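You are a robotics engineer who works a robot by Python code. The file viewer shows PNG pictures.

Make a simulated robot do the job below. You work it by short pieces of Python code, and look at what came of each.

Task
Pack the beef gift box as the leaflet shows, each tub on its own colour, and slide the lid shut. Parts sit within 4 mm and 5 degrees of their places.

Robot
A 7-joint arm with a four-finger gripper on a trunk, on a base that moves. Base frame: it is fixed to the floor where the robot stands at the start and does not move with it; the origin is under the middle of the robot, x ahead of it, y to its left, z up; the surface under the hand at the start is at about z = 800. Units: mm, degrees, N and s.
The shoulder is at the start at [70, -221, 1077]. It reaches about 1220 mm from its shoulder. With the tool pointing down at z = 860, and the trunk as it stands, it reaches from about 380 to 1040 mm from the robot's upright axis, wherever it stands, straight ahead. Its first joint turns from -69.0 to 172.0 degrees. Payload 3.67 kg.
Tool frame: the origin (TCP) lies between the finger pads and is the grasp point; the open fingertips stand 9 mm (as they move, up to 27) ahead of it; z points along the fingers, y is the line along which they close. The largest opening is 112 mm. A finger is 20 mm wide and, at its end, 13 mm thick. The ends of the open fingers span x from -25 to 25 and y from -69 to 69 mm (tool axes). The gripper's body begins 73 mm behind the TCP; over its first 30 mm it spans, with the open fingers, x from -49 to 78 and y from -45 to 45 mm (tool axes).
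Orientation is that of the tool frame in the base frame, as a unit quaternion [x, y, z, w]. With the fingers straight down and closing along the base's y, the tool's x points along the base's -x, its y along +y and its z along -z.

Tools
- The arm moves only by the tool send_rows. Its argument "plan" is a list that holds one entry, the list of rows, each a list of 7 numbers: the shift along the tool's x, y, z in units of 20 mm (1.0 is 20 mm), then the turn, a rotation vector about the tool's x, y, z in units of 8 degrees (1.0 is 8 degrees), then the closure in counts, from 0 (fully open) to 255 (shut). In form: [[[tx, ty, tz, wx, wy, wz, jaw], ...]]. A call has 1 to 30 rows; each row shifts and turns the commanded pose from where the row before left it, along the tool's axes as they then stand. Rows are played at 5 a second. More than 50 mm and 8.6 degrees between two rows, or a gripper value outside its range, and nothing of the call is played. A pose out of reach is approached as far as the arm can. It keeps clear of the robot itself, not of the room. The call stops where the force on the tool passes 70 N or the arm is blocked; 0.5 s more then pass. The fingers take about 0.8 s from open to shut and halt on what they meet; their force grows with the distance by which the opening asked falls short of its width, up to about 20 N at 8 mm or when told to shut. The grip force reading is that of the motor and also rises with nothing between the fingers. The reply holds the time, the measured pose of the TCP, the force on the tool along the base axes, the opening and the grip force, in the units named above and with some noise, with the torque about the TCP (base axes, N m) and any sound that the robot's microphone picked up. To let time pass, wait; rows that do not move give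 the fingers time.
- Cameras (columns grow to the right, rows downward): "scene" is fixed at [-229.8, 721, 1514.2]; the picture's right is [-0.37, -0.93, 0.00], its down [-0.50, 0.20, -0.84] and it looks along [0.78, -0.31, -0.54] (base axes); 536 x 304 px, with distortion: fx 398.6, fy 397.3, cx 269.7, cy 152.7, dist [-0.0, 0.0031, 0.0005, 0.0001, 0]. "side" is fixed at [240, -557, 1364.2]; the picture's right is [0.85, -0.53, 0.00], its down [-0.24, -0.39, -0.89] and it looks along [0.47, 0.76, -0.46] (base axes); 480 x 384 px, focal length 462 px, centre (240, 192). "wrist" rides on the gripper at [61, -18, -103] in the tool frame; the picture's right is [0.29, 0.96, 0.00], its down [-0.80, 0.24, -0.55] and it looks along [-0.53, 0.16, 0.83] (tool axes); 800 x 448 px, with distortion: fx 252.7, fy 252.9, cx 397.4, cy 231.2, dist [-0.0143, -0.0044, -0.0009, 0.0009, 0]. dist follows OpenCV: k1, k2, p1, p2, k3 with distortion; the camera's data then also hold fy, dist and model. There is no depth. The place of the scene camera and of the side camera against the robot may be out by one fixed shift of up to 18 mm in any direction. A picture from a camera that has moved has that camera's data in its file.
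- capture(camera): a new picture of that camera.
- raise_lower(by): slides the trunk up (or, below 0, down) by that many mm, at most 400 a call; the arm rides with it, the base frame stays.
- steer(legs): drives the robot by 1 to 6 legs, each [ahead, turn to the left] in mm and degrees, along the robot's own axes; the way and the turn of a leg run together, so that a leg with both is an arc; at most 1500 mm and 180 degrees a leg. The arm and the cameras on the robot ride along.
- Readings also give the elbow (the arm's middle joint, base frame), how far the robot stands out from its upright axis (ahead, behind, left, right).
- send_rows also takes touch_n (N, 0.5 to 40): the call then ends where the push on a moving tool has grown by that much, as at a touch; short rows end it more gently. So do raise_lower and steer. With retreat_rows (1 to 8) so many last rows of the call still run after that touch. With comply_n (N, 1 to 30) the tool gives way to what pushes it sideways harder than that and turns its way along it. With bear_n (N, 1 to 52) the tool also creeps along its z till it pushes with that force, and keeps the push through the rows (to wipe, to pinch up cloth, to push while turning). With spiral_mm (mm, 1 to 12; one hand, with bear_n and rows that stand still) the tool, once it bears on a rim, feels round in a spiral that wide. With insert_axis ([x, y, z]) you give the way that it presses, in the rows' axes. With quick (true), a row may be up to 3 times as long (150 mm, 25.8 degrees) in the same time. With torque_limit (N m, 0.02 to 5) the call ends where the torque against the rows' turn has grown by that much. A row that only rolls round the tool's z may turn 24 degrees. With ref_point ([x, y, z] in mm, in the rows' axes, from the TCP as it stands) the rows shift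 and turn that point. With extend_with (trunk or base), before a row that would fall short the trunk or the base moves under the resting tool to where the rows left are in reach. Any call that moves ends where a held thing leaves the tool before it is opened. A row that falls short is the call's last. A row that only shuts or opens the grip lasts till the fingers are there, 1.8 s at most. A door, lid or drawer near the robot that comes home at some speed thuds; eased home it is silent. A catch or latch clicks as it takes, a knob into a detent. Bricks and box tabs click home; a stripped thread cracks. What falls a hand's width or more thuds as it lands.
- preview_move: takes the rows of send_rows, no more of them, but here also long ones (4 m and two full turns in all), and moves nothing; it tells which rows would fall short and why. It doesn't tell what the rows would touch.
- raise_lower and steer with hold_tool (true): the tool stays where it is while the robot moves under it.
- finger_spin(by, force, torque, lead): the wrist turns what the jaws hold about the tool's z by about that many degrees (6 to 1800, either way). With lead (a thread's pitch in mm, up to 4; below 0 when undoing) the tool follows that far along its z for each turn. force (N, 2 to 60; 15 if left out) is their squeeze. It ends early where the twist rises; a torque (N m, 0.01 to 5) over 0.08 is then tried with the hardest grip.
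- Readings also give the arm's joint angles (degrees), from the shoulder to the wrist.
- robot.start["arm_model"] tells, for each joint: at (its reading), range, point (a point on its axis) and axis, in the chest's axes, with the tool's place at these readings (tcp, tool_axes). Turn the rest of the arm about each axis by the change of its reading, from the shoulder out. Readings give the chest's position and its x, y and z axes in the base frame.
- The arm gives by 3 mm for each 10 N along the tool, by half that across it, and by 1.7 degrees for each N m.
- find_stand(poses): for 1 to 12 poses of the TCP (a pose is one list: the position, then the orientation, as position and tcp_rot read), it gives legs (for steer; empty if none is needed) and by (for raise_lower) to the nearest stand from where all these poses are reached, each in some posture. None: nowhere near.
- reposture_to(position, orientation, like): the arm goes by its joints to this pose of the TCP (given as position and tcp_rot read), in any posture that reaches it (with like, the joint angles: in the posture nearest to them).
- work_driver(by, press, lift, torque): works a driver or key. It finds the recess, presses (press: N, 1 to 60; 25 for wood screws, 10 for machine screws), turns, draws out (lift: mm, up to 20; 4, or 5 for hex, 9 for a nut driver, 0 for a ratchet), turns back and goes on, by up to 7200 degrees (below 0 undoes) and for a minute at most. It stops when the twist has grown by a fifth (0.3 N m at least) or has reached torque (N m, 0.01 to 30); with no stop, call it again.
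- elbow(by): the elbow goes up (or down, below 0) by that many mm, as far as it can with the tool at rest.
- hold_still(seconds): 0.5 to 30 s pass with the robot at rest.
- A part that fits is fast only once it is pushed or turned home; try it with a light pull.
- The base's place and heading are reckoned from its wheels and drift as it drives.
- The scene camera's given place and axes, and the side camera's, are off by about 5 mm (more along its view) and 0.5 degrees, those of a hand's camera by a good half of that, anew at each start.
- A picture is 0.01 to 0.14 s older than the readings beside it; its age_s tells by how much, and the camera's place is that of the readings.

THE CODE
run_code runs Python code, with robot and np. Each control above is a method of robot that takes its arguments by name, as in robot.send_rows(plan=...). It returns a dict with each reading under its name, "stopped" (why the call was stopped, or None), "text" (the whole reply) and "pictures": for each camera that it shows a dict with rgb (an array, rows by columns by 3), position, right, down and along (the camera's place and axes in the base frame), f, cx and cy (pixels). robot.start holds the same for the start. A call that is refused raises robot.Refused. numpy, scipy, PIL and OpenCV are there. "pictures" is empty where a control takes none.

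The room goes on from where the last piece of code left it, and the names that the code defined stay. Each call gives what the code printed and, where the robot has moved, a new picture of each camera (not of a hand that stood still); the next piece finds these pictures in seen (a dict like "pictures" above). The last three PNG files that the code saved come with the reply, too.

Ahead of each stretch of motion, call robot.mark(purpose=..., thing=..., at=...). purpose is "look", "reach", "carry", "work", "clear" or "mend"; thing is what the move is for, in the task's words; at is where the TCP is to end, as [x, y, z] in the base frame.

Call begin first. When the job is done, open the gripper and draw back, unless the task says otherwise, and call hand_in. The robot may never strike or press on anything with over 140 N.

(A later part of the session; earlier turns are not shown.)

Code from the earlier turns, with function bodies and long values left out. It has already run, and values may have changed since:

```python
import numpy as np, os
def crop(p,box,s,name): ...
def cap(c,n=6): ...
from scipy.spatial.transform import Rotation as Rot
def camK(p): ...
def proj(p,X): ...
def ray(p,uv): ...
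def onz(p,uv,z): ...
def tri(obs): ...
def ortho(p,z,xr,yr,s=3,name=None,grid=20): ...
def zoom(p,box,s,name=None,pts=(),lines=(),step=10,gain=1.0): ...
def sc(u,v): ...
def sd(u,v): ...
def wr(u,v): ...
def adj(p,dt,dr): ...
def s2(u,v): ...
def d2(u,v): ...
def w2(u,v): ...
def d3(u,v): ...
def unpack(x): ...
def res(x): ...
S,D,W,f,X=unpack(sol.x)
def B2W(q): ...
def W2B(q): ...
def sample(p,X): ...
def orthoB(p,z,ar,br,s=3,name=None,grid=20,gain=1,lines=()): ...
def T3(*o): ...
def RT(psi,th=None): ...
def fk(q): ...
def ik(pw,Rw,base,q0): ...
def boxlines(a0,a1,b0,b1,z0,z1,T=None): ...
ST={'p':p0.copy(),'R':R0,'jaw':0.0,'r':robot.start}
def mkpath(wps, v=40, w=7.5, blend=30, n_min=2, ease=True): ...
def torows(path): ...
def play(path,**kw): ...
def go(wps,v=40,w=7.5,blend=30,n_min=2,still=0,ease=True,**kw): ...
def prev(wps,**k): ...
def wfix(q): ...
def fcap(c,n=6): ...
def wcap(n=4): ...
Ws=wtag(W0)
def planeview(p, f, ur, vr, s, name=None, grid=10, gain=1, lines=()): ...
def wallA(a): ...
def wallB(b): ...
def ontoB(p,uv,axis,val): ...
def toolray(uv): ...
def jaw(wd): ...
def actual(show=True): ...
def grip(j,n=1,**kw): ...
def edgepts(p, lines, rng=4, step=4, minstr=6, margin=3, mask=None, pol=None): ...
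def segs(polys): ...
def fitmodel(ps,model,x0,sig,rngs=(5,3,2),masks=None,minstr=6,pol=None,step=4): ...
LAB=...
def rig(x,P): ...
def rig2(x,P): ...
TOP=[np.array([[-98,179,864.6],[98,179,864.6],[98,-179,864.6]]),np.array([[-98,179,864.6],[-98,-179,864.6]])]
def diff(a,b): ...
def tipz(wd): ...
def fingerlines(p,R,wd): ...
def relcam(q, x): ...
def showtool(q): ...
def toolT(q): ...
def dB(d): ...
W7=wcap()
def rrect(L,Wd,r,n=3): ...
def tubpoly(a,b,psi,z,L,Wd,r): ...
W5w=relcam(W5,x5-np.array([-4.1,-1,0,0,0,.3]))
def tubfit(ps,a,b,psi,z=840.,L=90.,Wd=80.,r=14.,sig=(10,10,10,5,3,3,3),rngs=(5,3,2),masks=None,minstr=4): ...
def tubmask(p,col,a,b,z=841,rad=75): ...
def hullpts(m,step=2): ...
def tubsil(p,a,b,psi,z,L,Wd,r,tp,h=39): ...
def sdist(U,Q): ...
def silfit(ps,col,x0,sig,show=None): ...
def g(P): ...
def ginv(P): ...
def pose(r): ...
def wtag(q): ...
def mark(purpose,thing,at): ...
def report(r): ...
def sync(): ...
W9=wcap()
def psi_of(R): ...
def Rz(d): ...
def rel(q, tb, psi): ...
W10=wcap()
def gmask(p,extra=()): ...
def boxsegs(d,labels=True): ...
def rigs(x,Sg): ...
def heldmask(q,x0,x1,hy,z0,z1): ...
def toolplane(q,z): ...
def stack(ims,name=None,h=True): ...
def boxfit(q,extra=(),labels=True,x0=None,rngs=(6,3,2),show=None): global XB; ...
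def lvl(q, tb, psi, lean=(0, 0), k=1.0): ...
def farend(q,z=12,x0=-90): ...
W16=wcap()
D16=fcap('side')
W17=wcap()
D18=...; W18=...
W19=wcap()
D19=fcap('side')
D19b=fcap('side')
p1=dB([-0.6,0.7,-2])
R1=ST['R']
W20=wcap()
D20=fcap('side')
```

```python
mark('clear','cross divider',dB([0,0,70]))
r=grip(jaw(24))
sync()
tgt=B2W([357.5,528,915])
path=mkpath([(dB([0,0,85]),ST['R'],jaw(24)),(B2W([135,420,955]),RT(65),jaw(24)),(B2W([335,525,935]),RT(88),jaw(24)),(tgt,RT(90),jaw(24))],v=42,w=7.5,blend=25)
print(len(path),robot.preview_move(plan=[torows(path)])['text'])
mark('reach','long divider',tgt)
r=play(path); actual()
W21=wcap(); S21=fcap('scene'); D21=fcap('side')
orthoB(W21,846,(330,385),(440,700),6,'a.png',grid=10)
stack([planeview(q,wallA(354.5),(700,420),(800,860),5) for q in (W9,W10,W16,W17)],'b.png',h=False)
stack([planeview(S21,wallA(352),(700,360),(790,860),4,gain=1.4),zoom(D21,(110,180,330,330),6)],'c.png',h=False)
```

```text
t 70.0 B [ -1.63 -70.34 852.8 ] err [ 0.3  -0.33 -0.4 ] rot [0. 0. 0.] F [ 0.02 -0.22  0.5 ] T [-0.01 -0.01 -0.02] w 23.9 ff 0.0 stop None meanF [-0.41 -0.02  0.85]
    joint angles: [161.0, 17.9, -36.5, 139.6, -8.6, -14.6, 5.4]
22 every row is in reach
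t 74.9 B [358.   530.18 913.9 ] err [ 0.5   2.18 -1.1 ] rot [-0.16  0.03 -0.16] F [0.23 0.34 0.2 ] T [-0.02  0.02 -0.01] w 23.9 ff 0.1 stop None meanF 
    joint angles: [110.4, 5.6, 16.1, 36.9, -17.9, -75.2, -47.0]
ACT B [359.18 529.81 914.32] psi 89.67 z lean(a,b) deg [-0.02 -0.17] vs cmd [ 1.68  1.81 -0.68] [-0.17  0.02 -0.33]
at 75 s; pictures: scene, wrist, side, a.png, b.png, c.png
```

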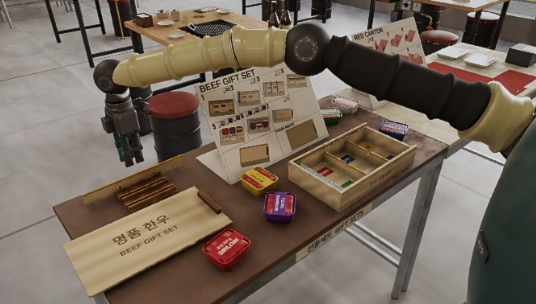

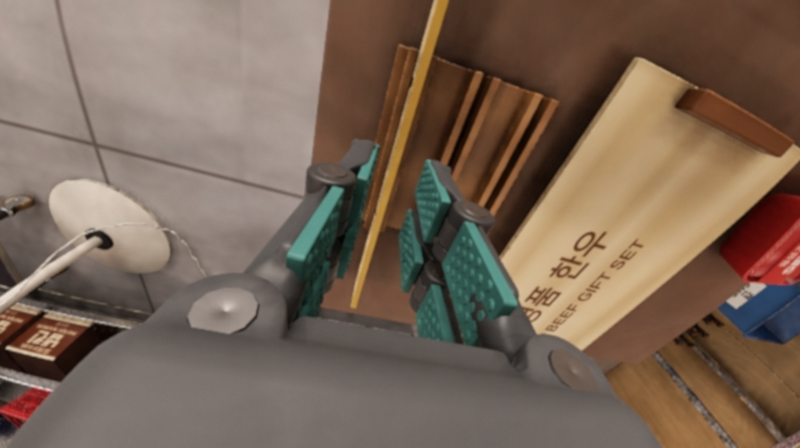

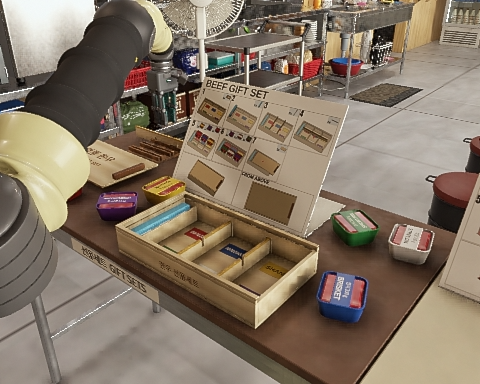

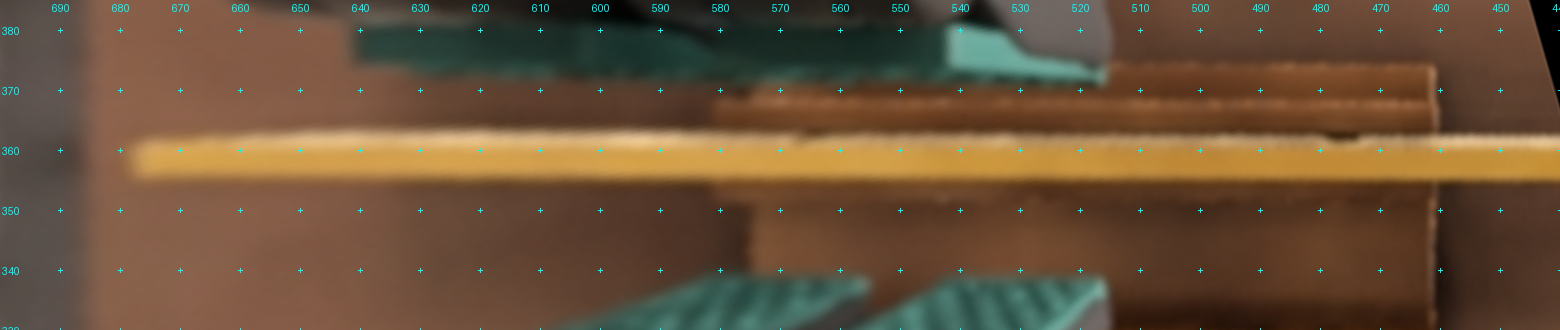

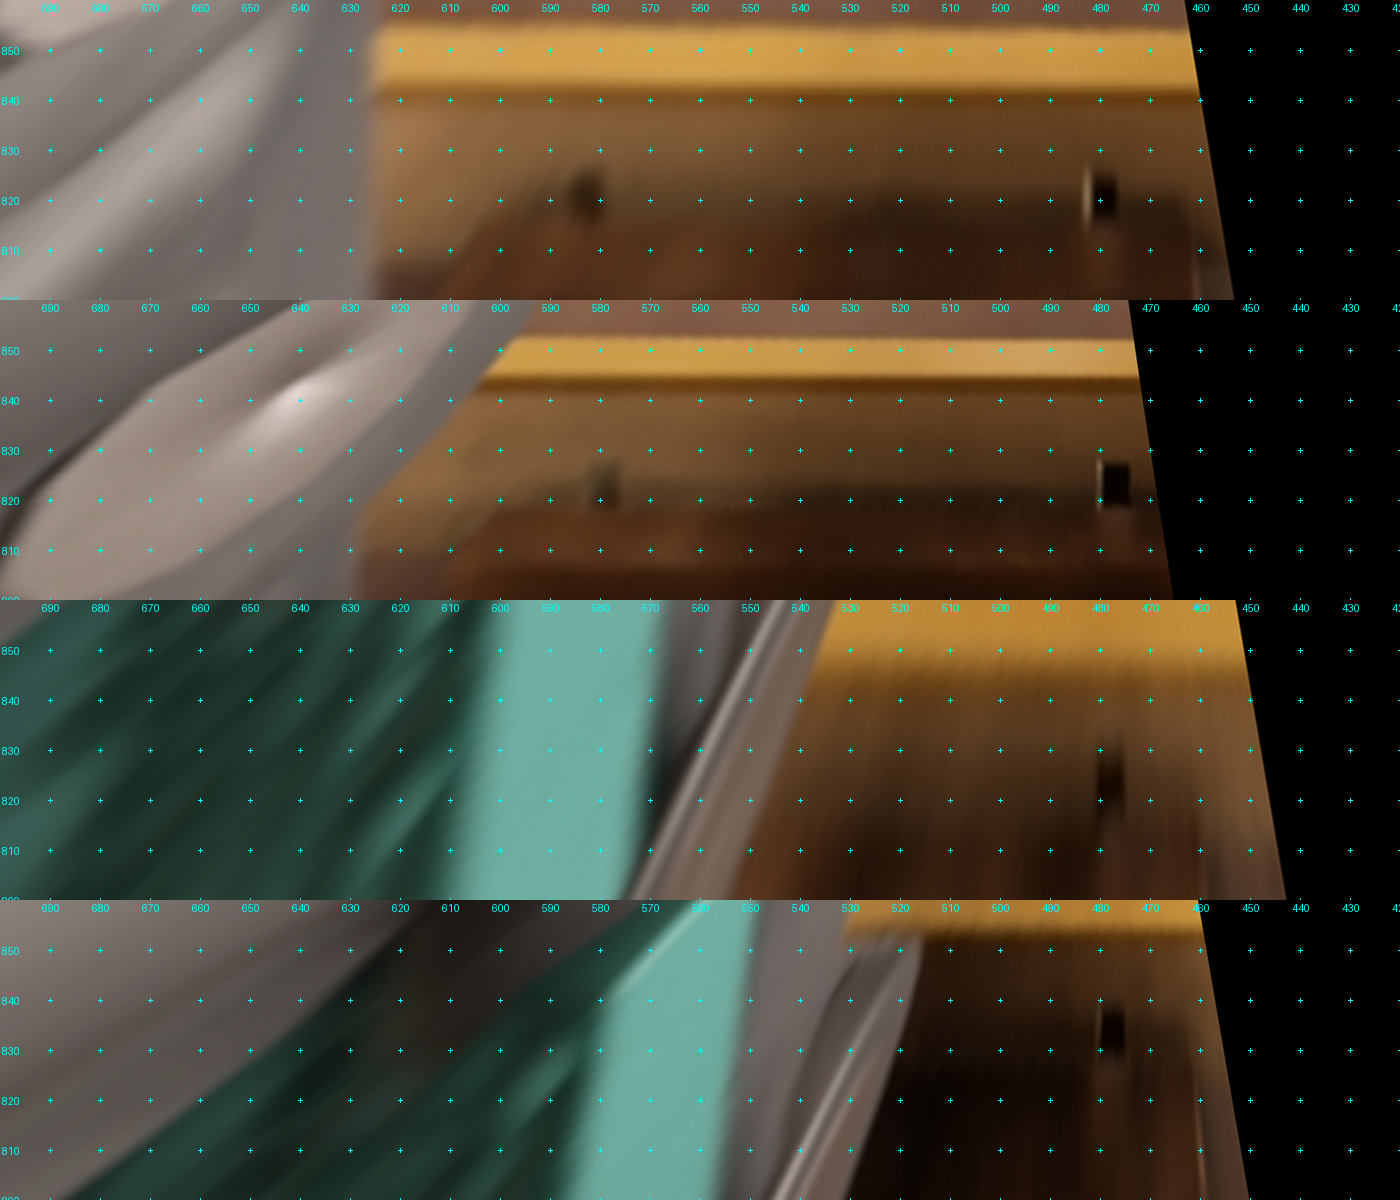

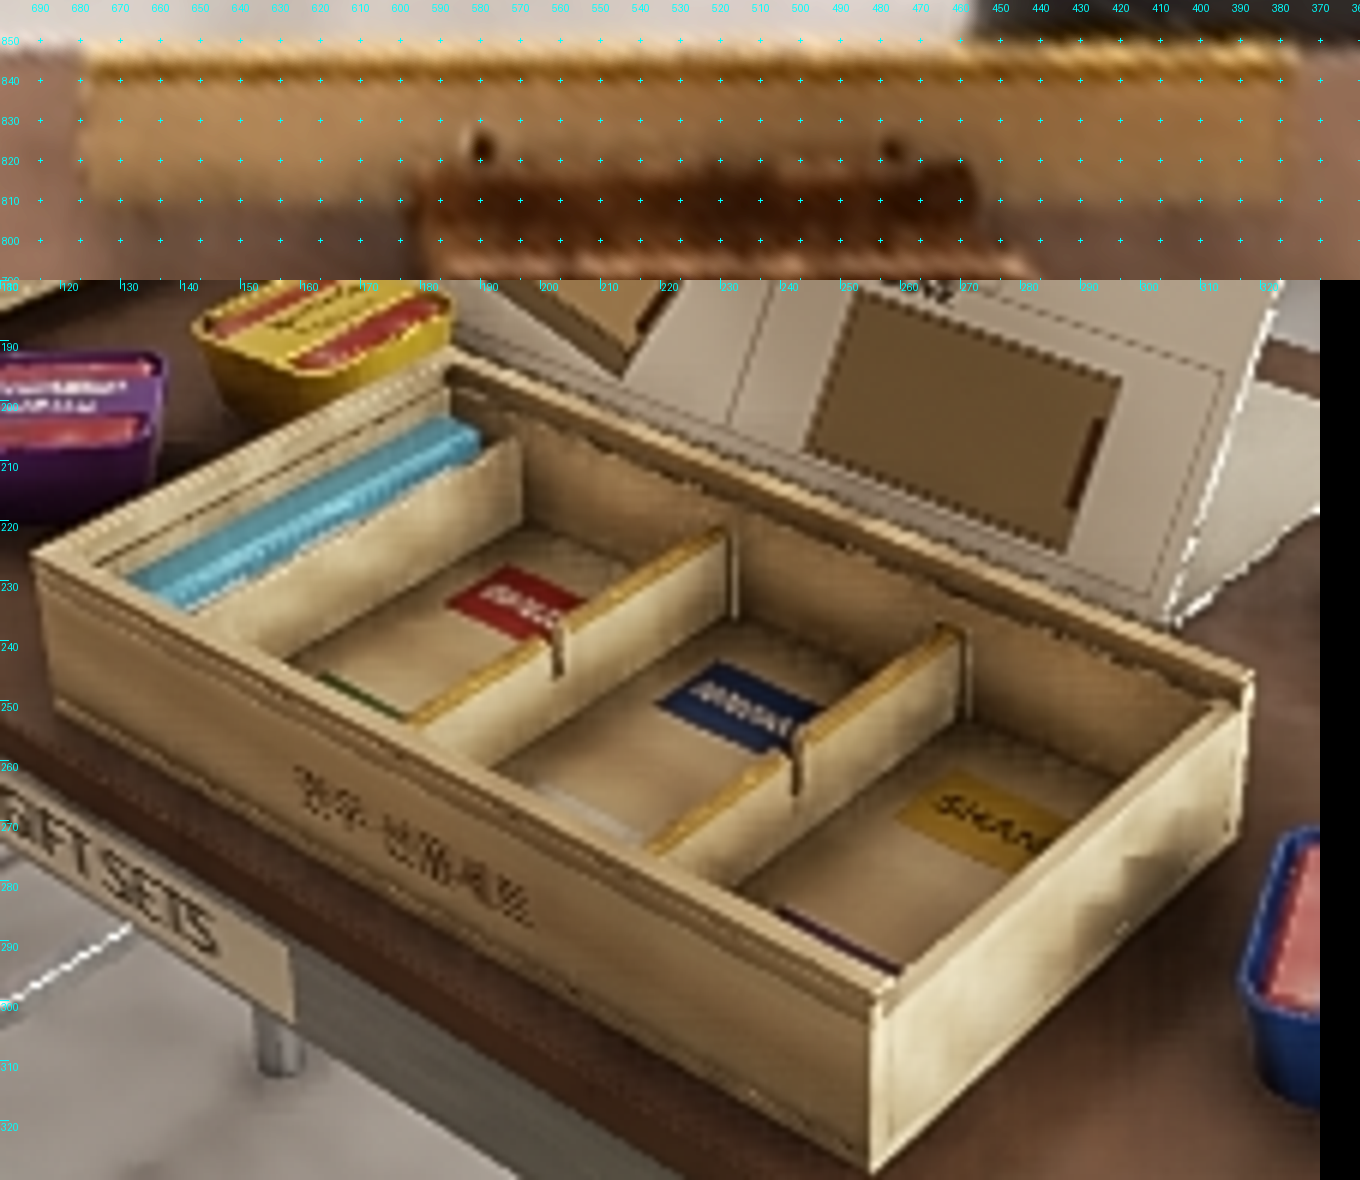

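```python
tp,tR=rel(W21,[358,528.4,856],89.95)
mark('reach','long divider',tp)
r=go([(tp+[0,0,35],tR,jaw(22)),(tp,tR,jaw(22))],v=10,blend=8,touch_n=5); actual()
W22=wcap()
stack([planeview(q,toolplane(q,11),(-100,90),(-12,12),8,grid=10) for q in (W22,)],'a.png',h=False)
```

```text
t 77.8 B [356.31 527.4  855.1 ] err [-0.02  0.81 -1.58] rot [-0.25 -0.04 -0.29] F [ 0.1  -0.57 -0.4 ] T [-0.   -0.01  0.02] w 22.1 ff 0.1 stop None meanF 
    joint angles: [107.9, 5.9, 15.7, 39.0, -18.0, -70.7, -47.1]
ACT B [358.29 527.66 855.11] psi 90.09 z lean(a,b) deg [ 0.04 -0.17] vs cmd [ 1.96  1.07 -1.56] [-0.16 -0.04 -0.2 ]
at 78 s; pictures: scene, wrist, side, a.png
```

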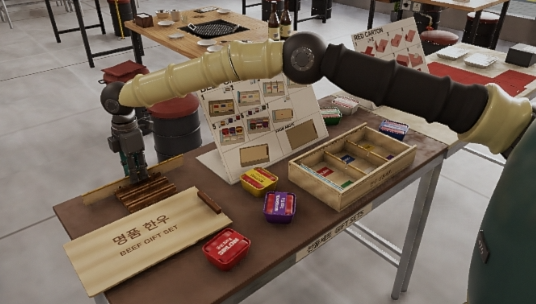

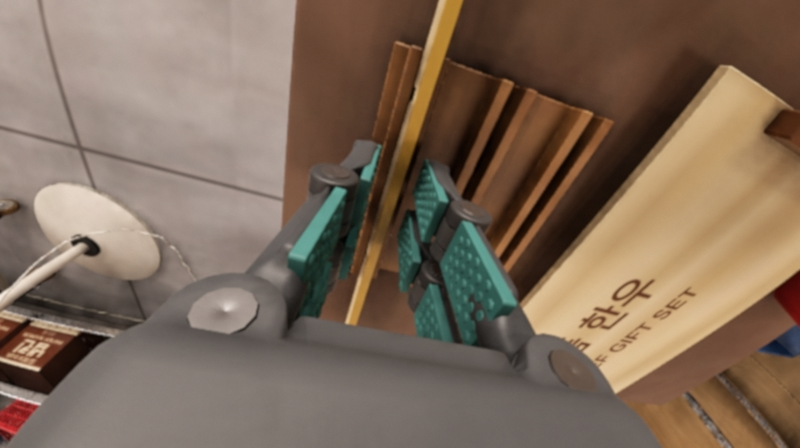

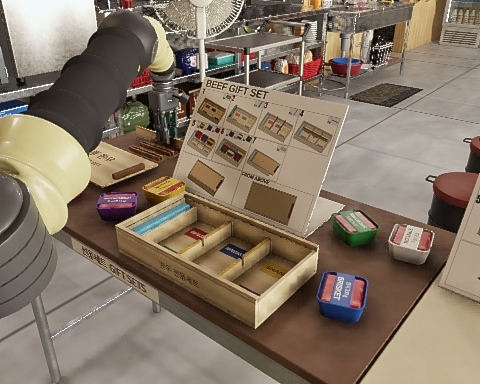

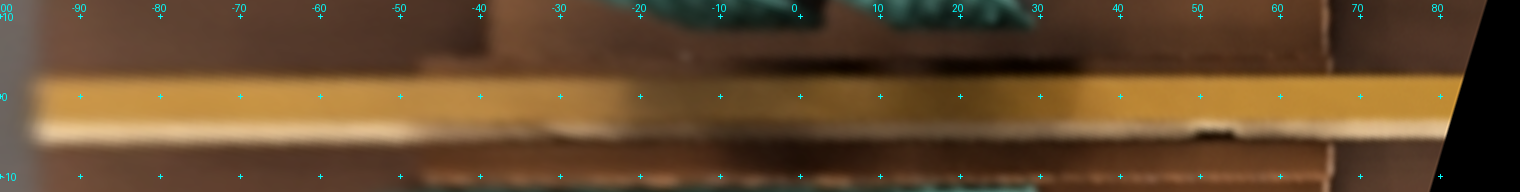

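```python
r=play([(ST['p'],ST['R'],jaw(10)),(ST['p'],ST['R'],255.)])
Wg3=wcap(); actual()
if r['width']>2.5:
    tgt=B2W([-1.5,-18.7,922])
    path=mkpath([(dB([0,0,65]),ST['R'],255),(B2W([140,490,945]),RT(90),255),(B2W([10,30,945]),RT(90.3),255),(tgt,RT(90.4),255)],v=38,w=7,blend=22)
    pv=robot.preview_move(plan=[torows(path)])['text']; print(len(path),pv)
    if 'every row' in pv:
        mark('carry','long divider',tgt)
        r=play(path); actual()
        W23=wcap(); D23=fcap('side'); S23=fcap('scene')
        W23r=boxfit(W23,[heldmask(W23,-150,150,3,9,47)],show='b.png')
        stack([planeview(q,toolplane(q,11),(-100,90),(-12,12),8,grid=10) for q in (Wg3,W23)],'a.png',h=False)
        zoom(D23,(110,170,330,320),6,'c.png')
```

```text
t 78.8 B [356.3  527.94 855.2 ] err [-0.03  1.35 -1.48] rot [-0.25 -0.04 -0.29] F [0.22 0.88 0.2 ] T [-0.01  0.06 -0.01] w 5.1 ff 19.0 stop None meanF [ 0.06 -0.18  0.12]
    joint angles: [107.9, 5.9, 15.7, 38.9, -17.9, -70.8, -47.1]
ACT B [358.26 528.09 855.34] psi 90.08 z lean(a,b) deg [-0.   -0.15] vs cmd [ 1.94  1.51 -1.33] [-0.15  0.   -0.2 ]
24 every row is in reach
t 84.0 B [ -2.83 -19.03 921.8 ] err [-1.33 -0.33 -0.2 ] rot [-0.25 -0.04 -0.4 ] F [ 1.05  0.24 -0.8 ] T [0.02 0.02 0.  ] w 5.1 ff 17.5 stop None meanF 
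    joint angles: [168.9, 13.7, -29.5, 138.9, -15.0, -25.4, -70.8]
ACT B [ -0.67 -17.48 924.03] psi 90.05 z lean(a,b) deg [ 0.01 -0.06] vs cmd [0.83 1.22 2.03] [-0.06 -0.01 -0.35]
fit n 439 med 0.16 inl 0.96
box [ 0.64  1.51  0.12 -0.03  0.2   0.42]
tool in box frame [ -1.78 -19.02 923.89] psi 89.63 lean [ 0.21 -0.04]
at 84 s; pictures: scene, wrist, side, b.png, a.png, c.png
```

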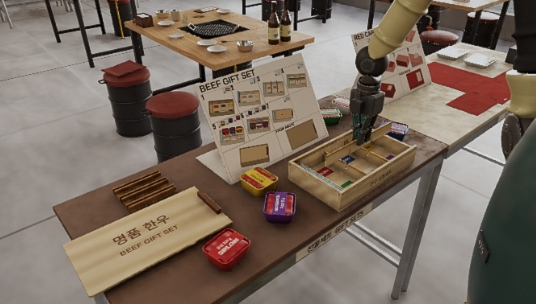

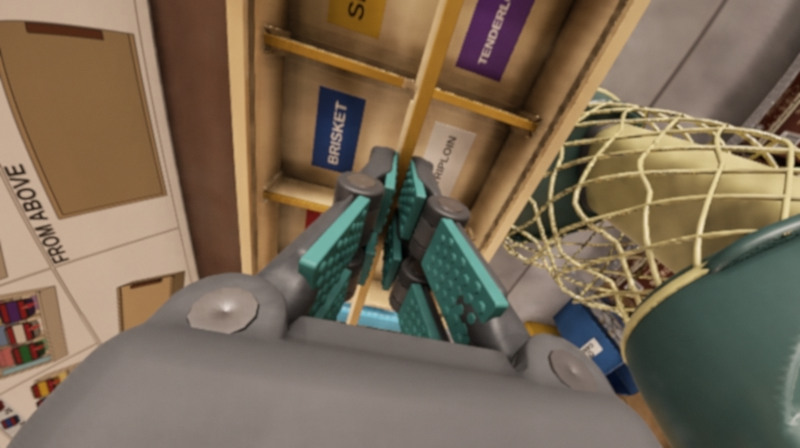

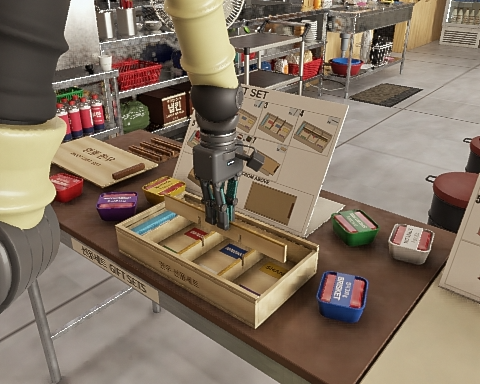

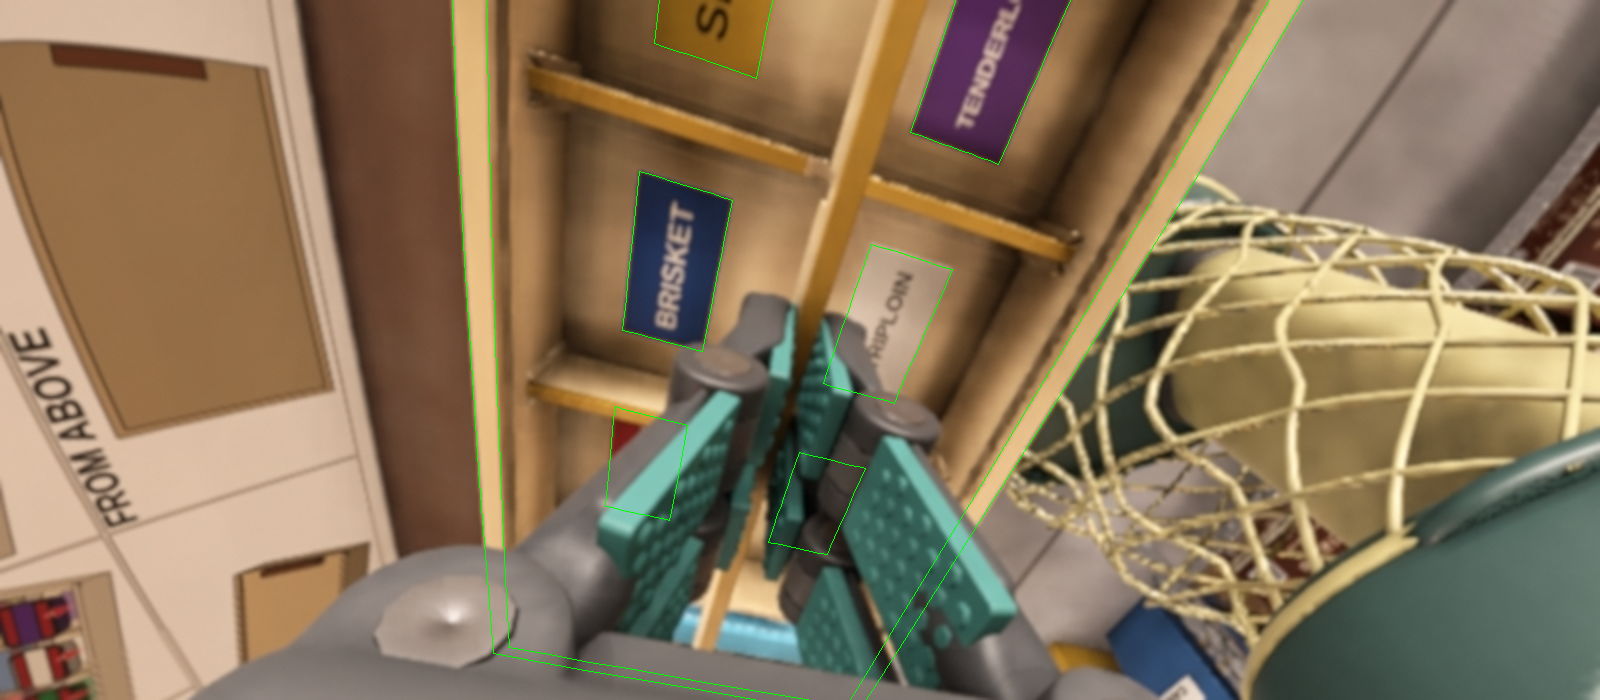

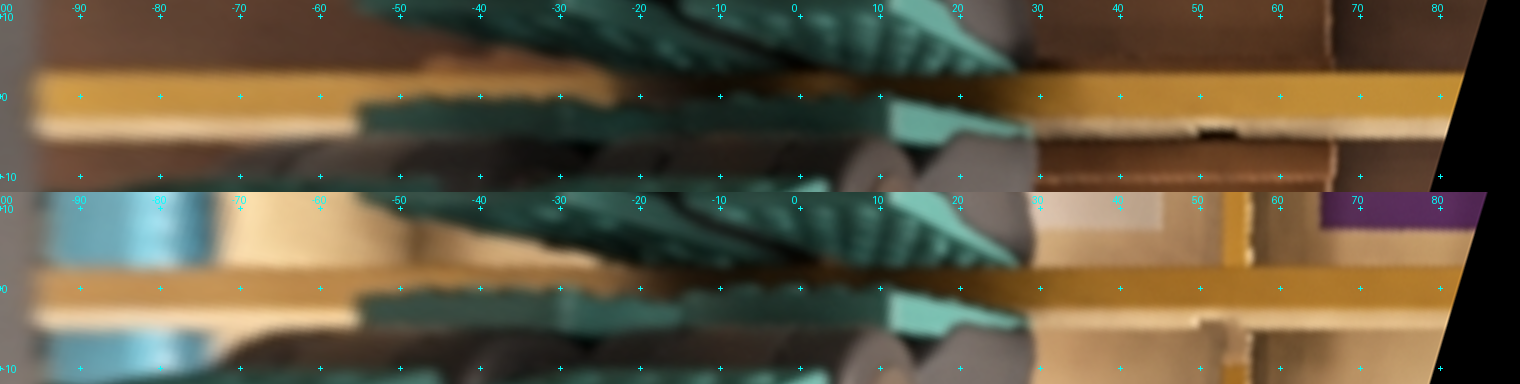

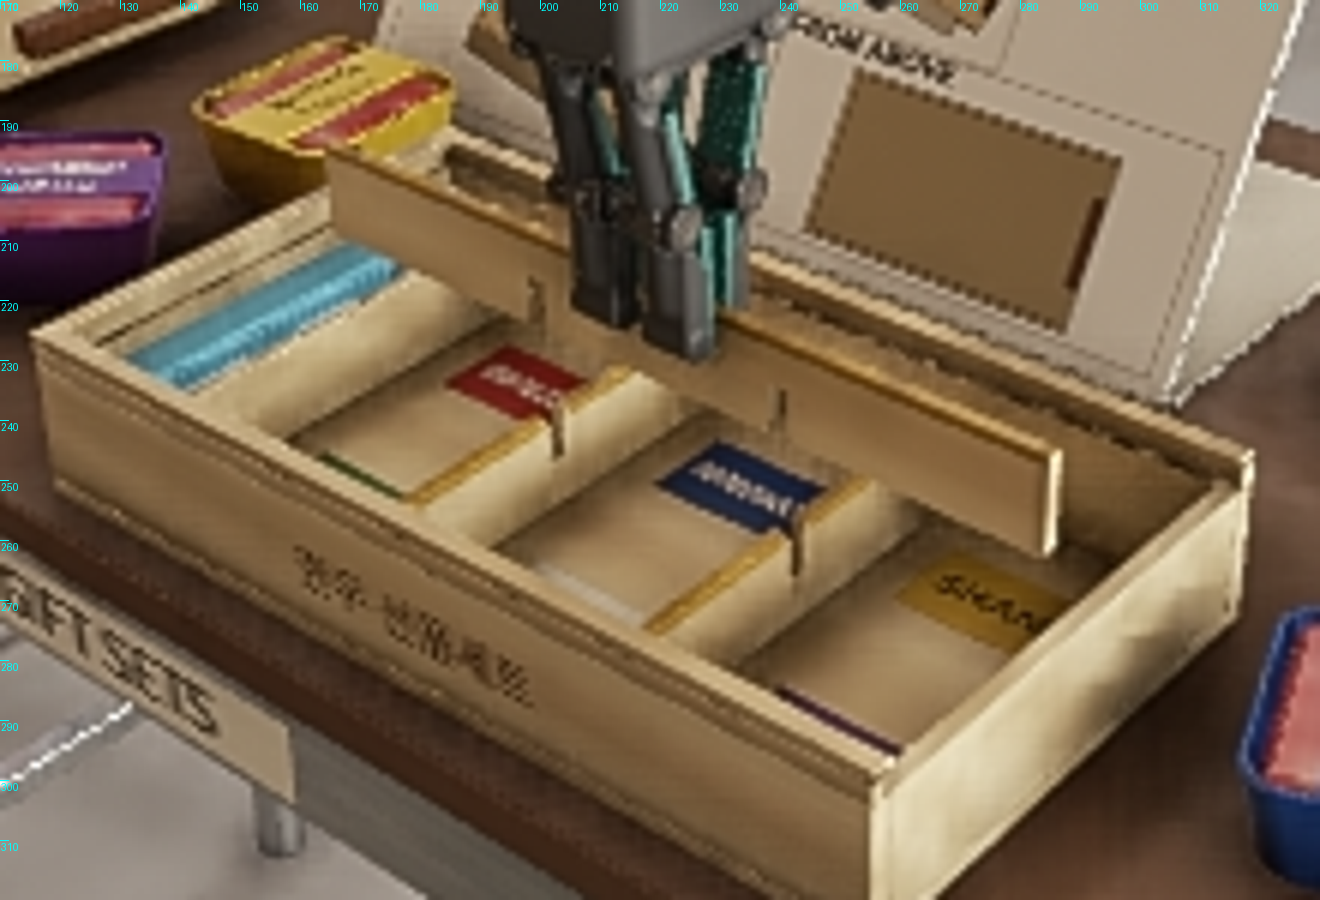

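```python
tp,tR=lvl(W23r,[0.2,-18.4,904],90,k=0.6)
mark('carry','long divider',tp+[0,0,-50])
r=go([(tp+[0,0,6],tR,255),(tp,tR,255)],v=6,blend=3,touch_n=3); actual()
W24=wcap(); W24r=boxfit(W24,[heldmask(W24,-150,150,3,9,47)])
stack([orthoB(q,843.5,(-100,100),(-90,50),5,grid=10) for q in (W23r,W24r)],'a.png')
D24=fcap('side'); zoom(D24,(150,185,330,310),8,'c.png')
```

```text
t 85.4 B [ -0.22 -16.91 901.1 ] err [-0.7   1.15 -1.01] rot [-0.25 -0.   -0.2 ] F [ 0.28 -0.11  0.2 ] T [ 0.04 -0.03  0.  ] w 5.1 ff 18.4 stop None meanF 
    joint angles: [166.1, 14.8, -29.2, 138.9, -15.7, -22.4, -70.5]
ACT B [  1.22 -17.04 901.53] psi 90.54 z lean(a,b) deg [ 0.06 -0.14] vs cmd [ 0.74  1.02 -0.58] [-0.16 -0.19 -0.23]
fit n 456 med 0.17 inl 0.96
box [ 0.24  0.84 -0.7   0.04  0.23  0.42]
tool in box frame [  0.55 -17.84 902.25] psi 90.12 lean [ 0.29 -0.18]
at 85 s; pictures: scene, wrist, side, a.png, c.png
```

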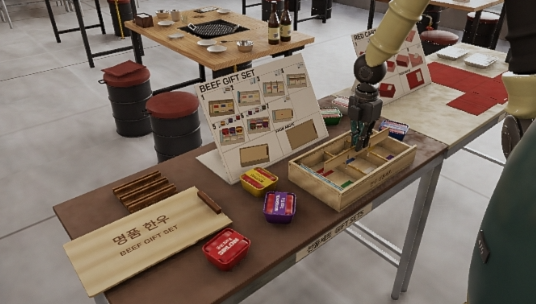

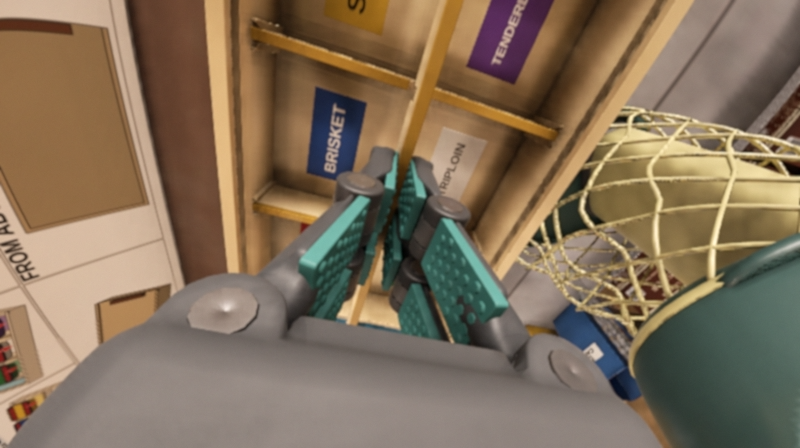

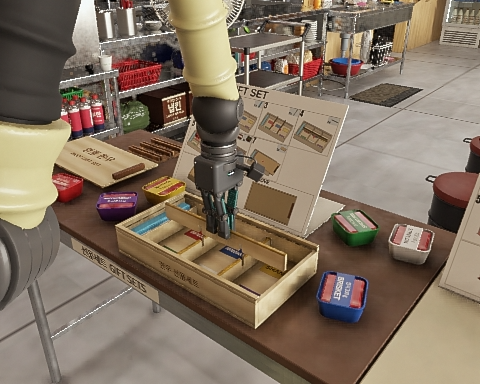

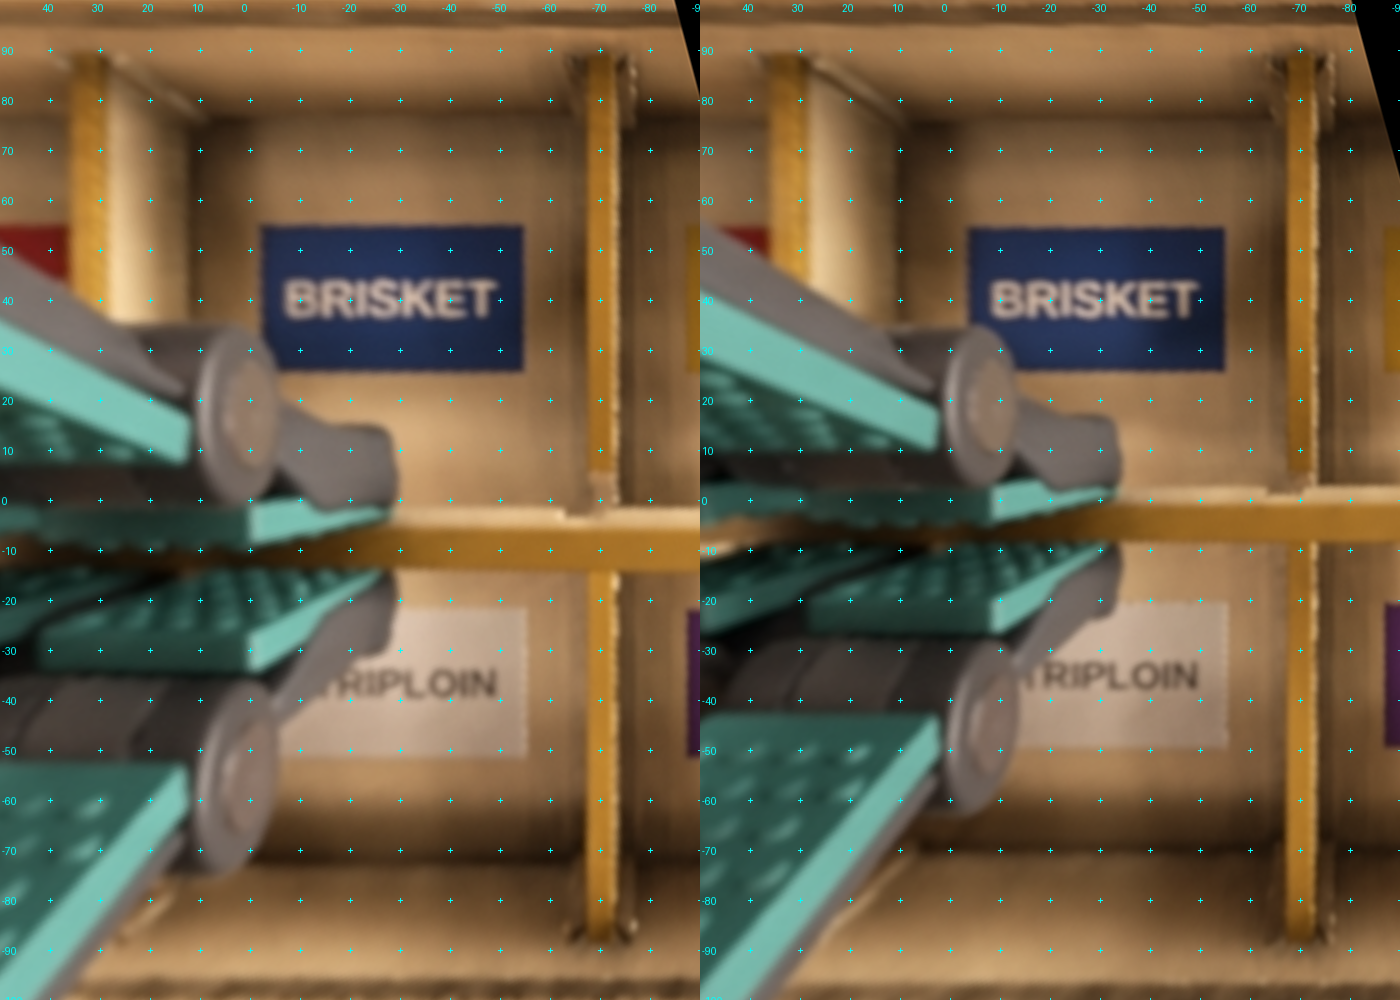

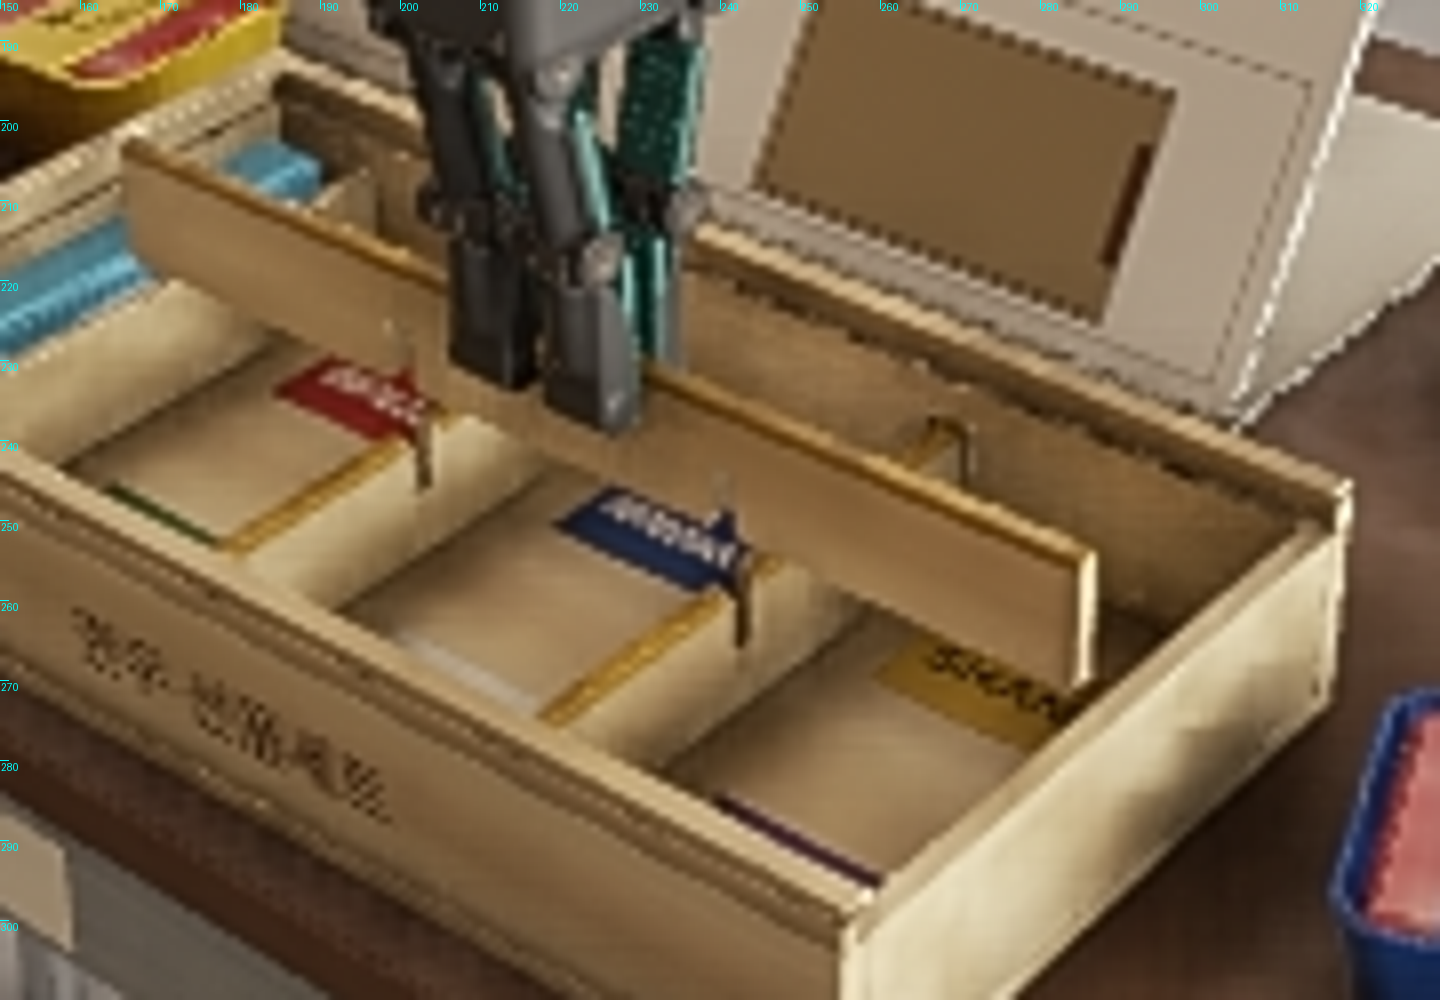

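```python
p1=dB([-0.5,-0.7,-7]); R1=ST['R']
r=go([(p1,R1,255),(p1+[0,0,-45],R1,255)],v=2.4,blend=0,ease=False,touch_n=3.5); actual()
W25=wcap(); W25r=boxfit(W25,[heldmask(W25,-150,150,3,9,47)])
D25=fcap('side'); zoom(D25,(150,185,330,310),8,'c.png')
```

```text
t 90.5 B [ -0.81 -17.33 853.3 ] err [-0.78  1.43  3.19] rot [-0.43 -0.14 -0.2 ] F [-0.48  0.71  1.5 ] T [-0.1   0.01  0.  ] w 5.1 ff 18.5 stop stopped in row 22: the force on the tool changed by as much as was asked; the commanded pose now lies on the row's line, as far along as the tool got meanF 
    joint angles: [159.5, 16.7, -28.6, 139.3, -16.5, -15.4, -69.7] | stopped in row 22: the force on the tool changed by as much as was asked; the commanded pose now lies on the row's line, as far along as the tool got
ACT B [ -0.03 -17.23 852.89] psi 90.47 z lean(a,b) deg [-0.01 -0.39] vs cmd [ 0.77  0.11 -0.41] [ 0.02  0.02 -0.1 ]
fit n 513 med 0.22 inl 0.89
box [-0.3   1.46 -1.24 -0.02  0.1   0.33]
tool in box frame [  0.12 -18.69 854.12] psi 90.14 lean [ 0.08 -0.37]
at 91 s; pictures: scene, wrist, side, c.png
```

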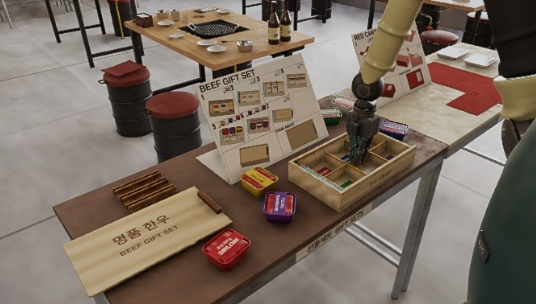

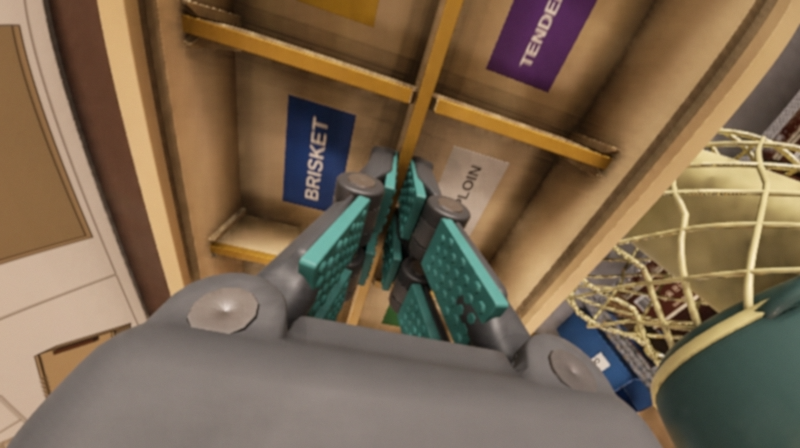

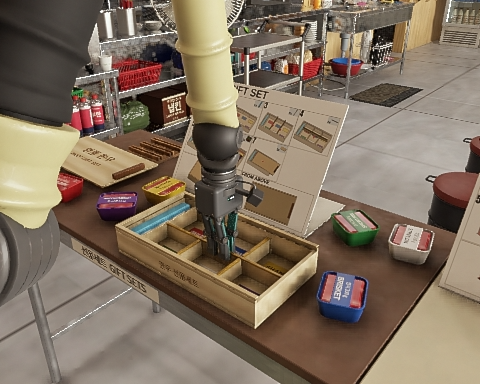

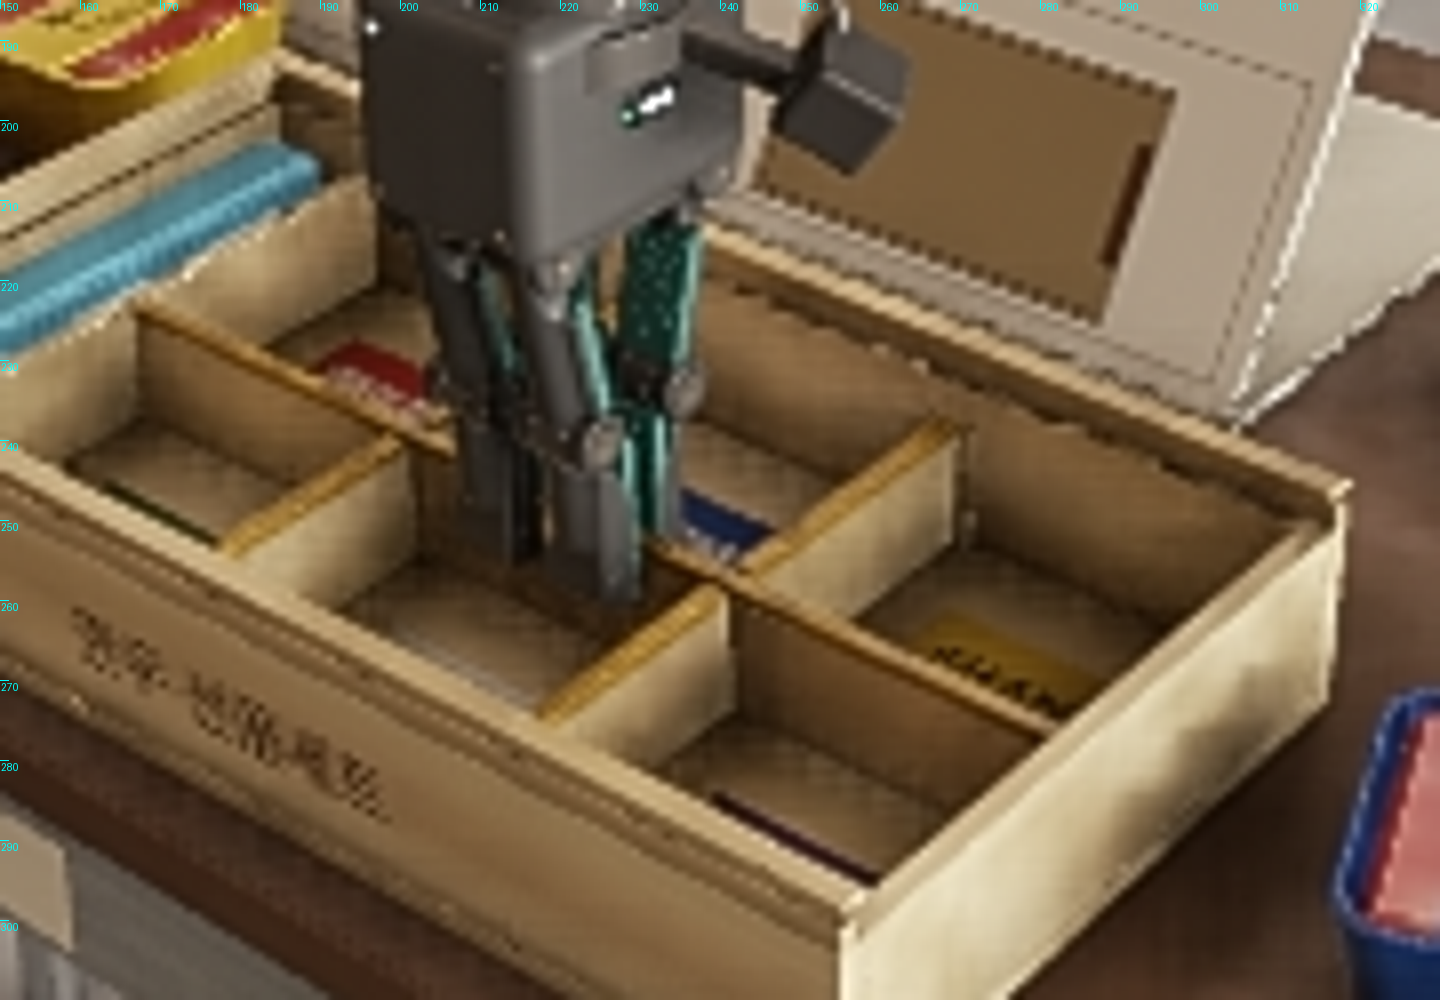

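```python
def tipz(wd): return 27-65+np.sqrt(65**2-(wd/2-11)**2)
def tubB(a,b,psi,L=91,Wd=81,r=14):
    P=rrect(L,Wd,r,5); return (Rot.from_rotvec([0,0,np.radians(psi)]).apply(np.c_[P,np.zeros(len(P))])+[a,b,0])[:,:2]
S25=fcap('scene')
stack([orthoB(q,840.5,(-110,30),(420,560),2.7,lines=[tubB(-38,487,3)]) for q in (S25,D,W5w,W7)],'a.png')
stack([orthoB(q,840.5,(190,340),(-350,-100),2.9,lines=[tubB(260,-172,-32),tubB(276,-290,-78)]) for q in (D25,Ws)],'b.png')
stack([orthoB(q,840.5,(-30,110),(-335,-195),3.5,lines=[tubB(39,-263,-68.5)]) for q in (D25,Ws,W18)],'c.png')
```

```text
at 91 s; pictures: a.png, b.png, c.png
```

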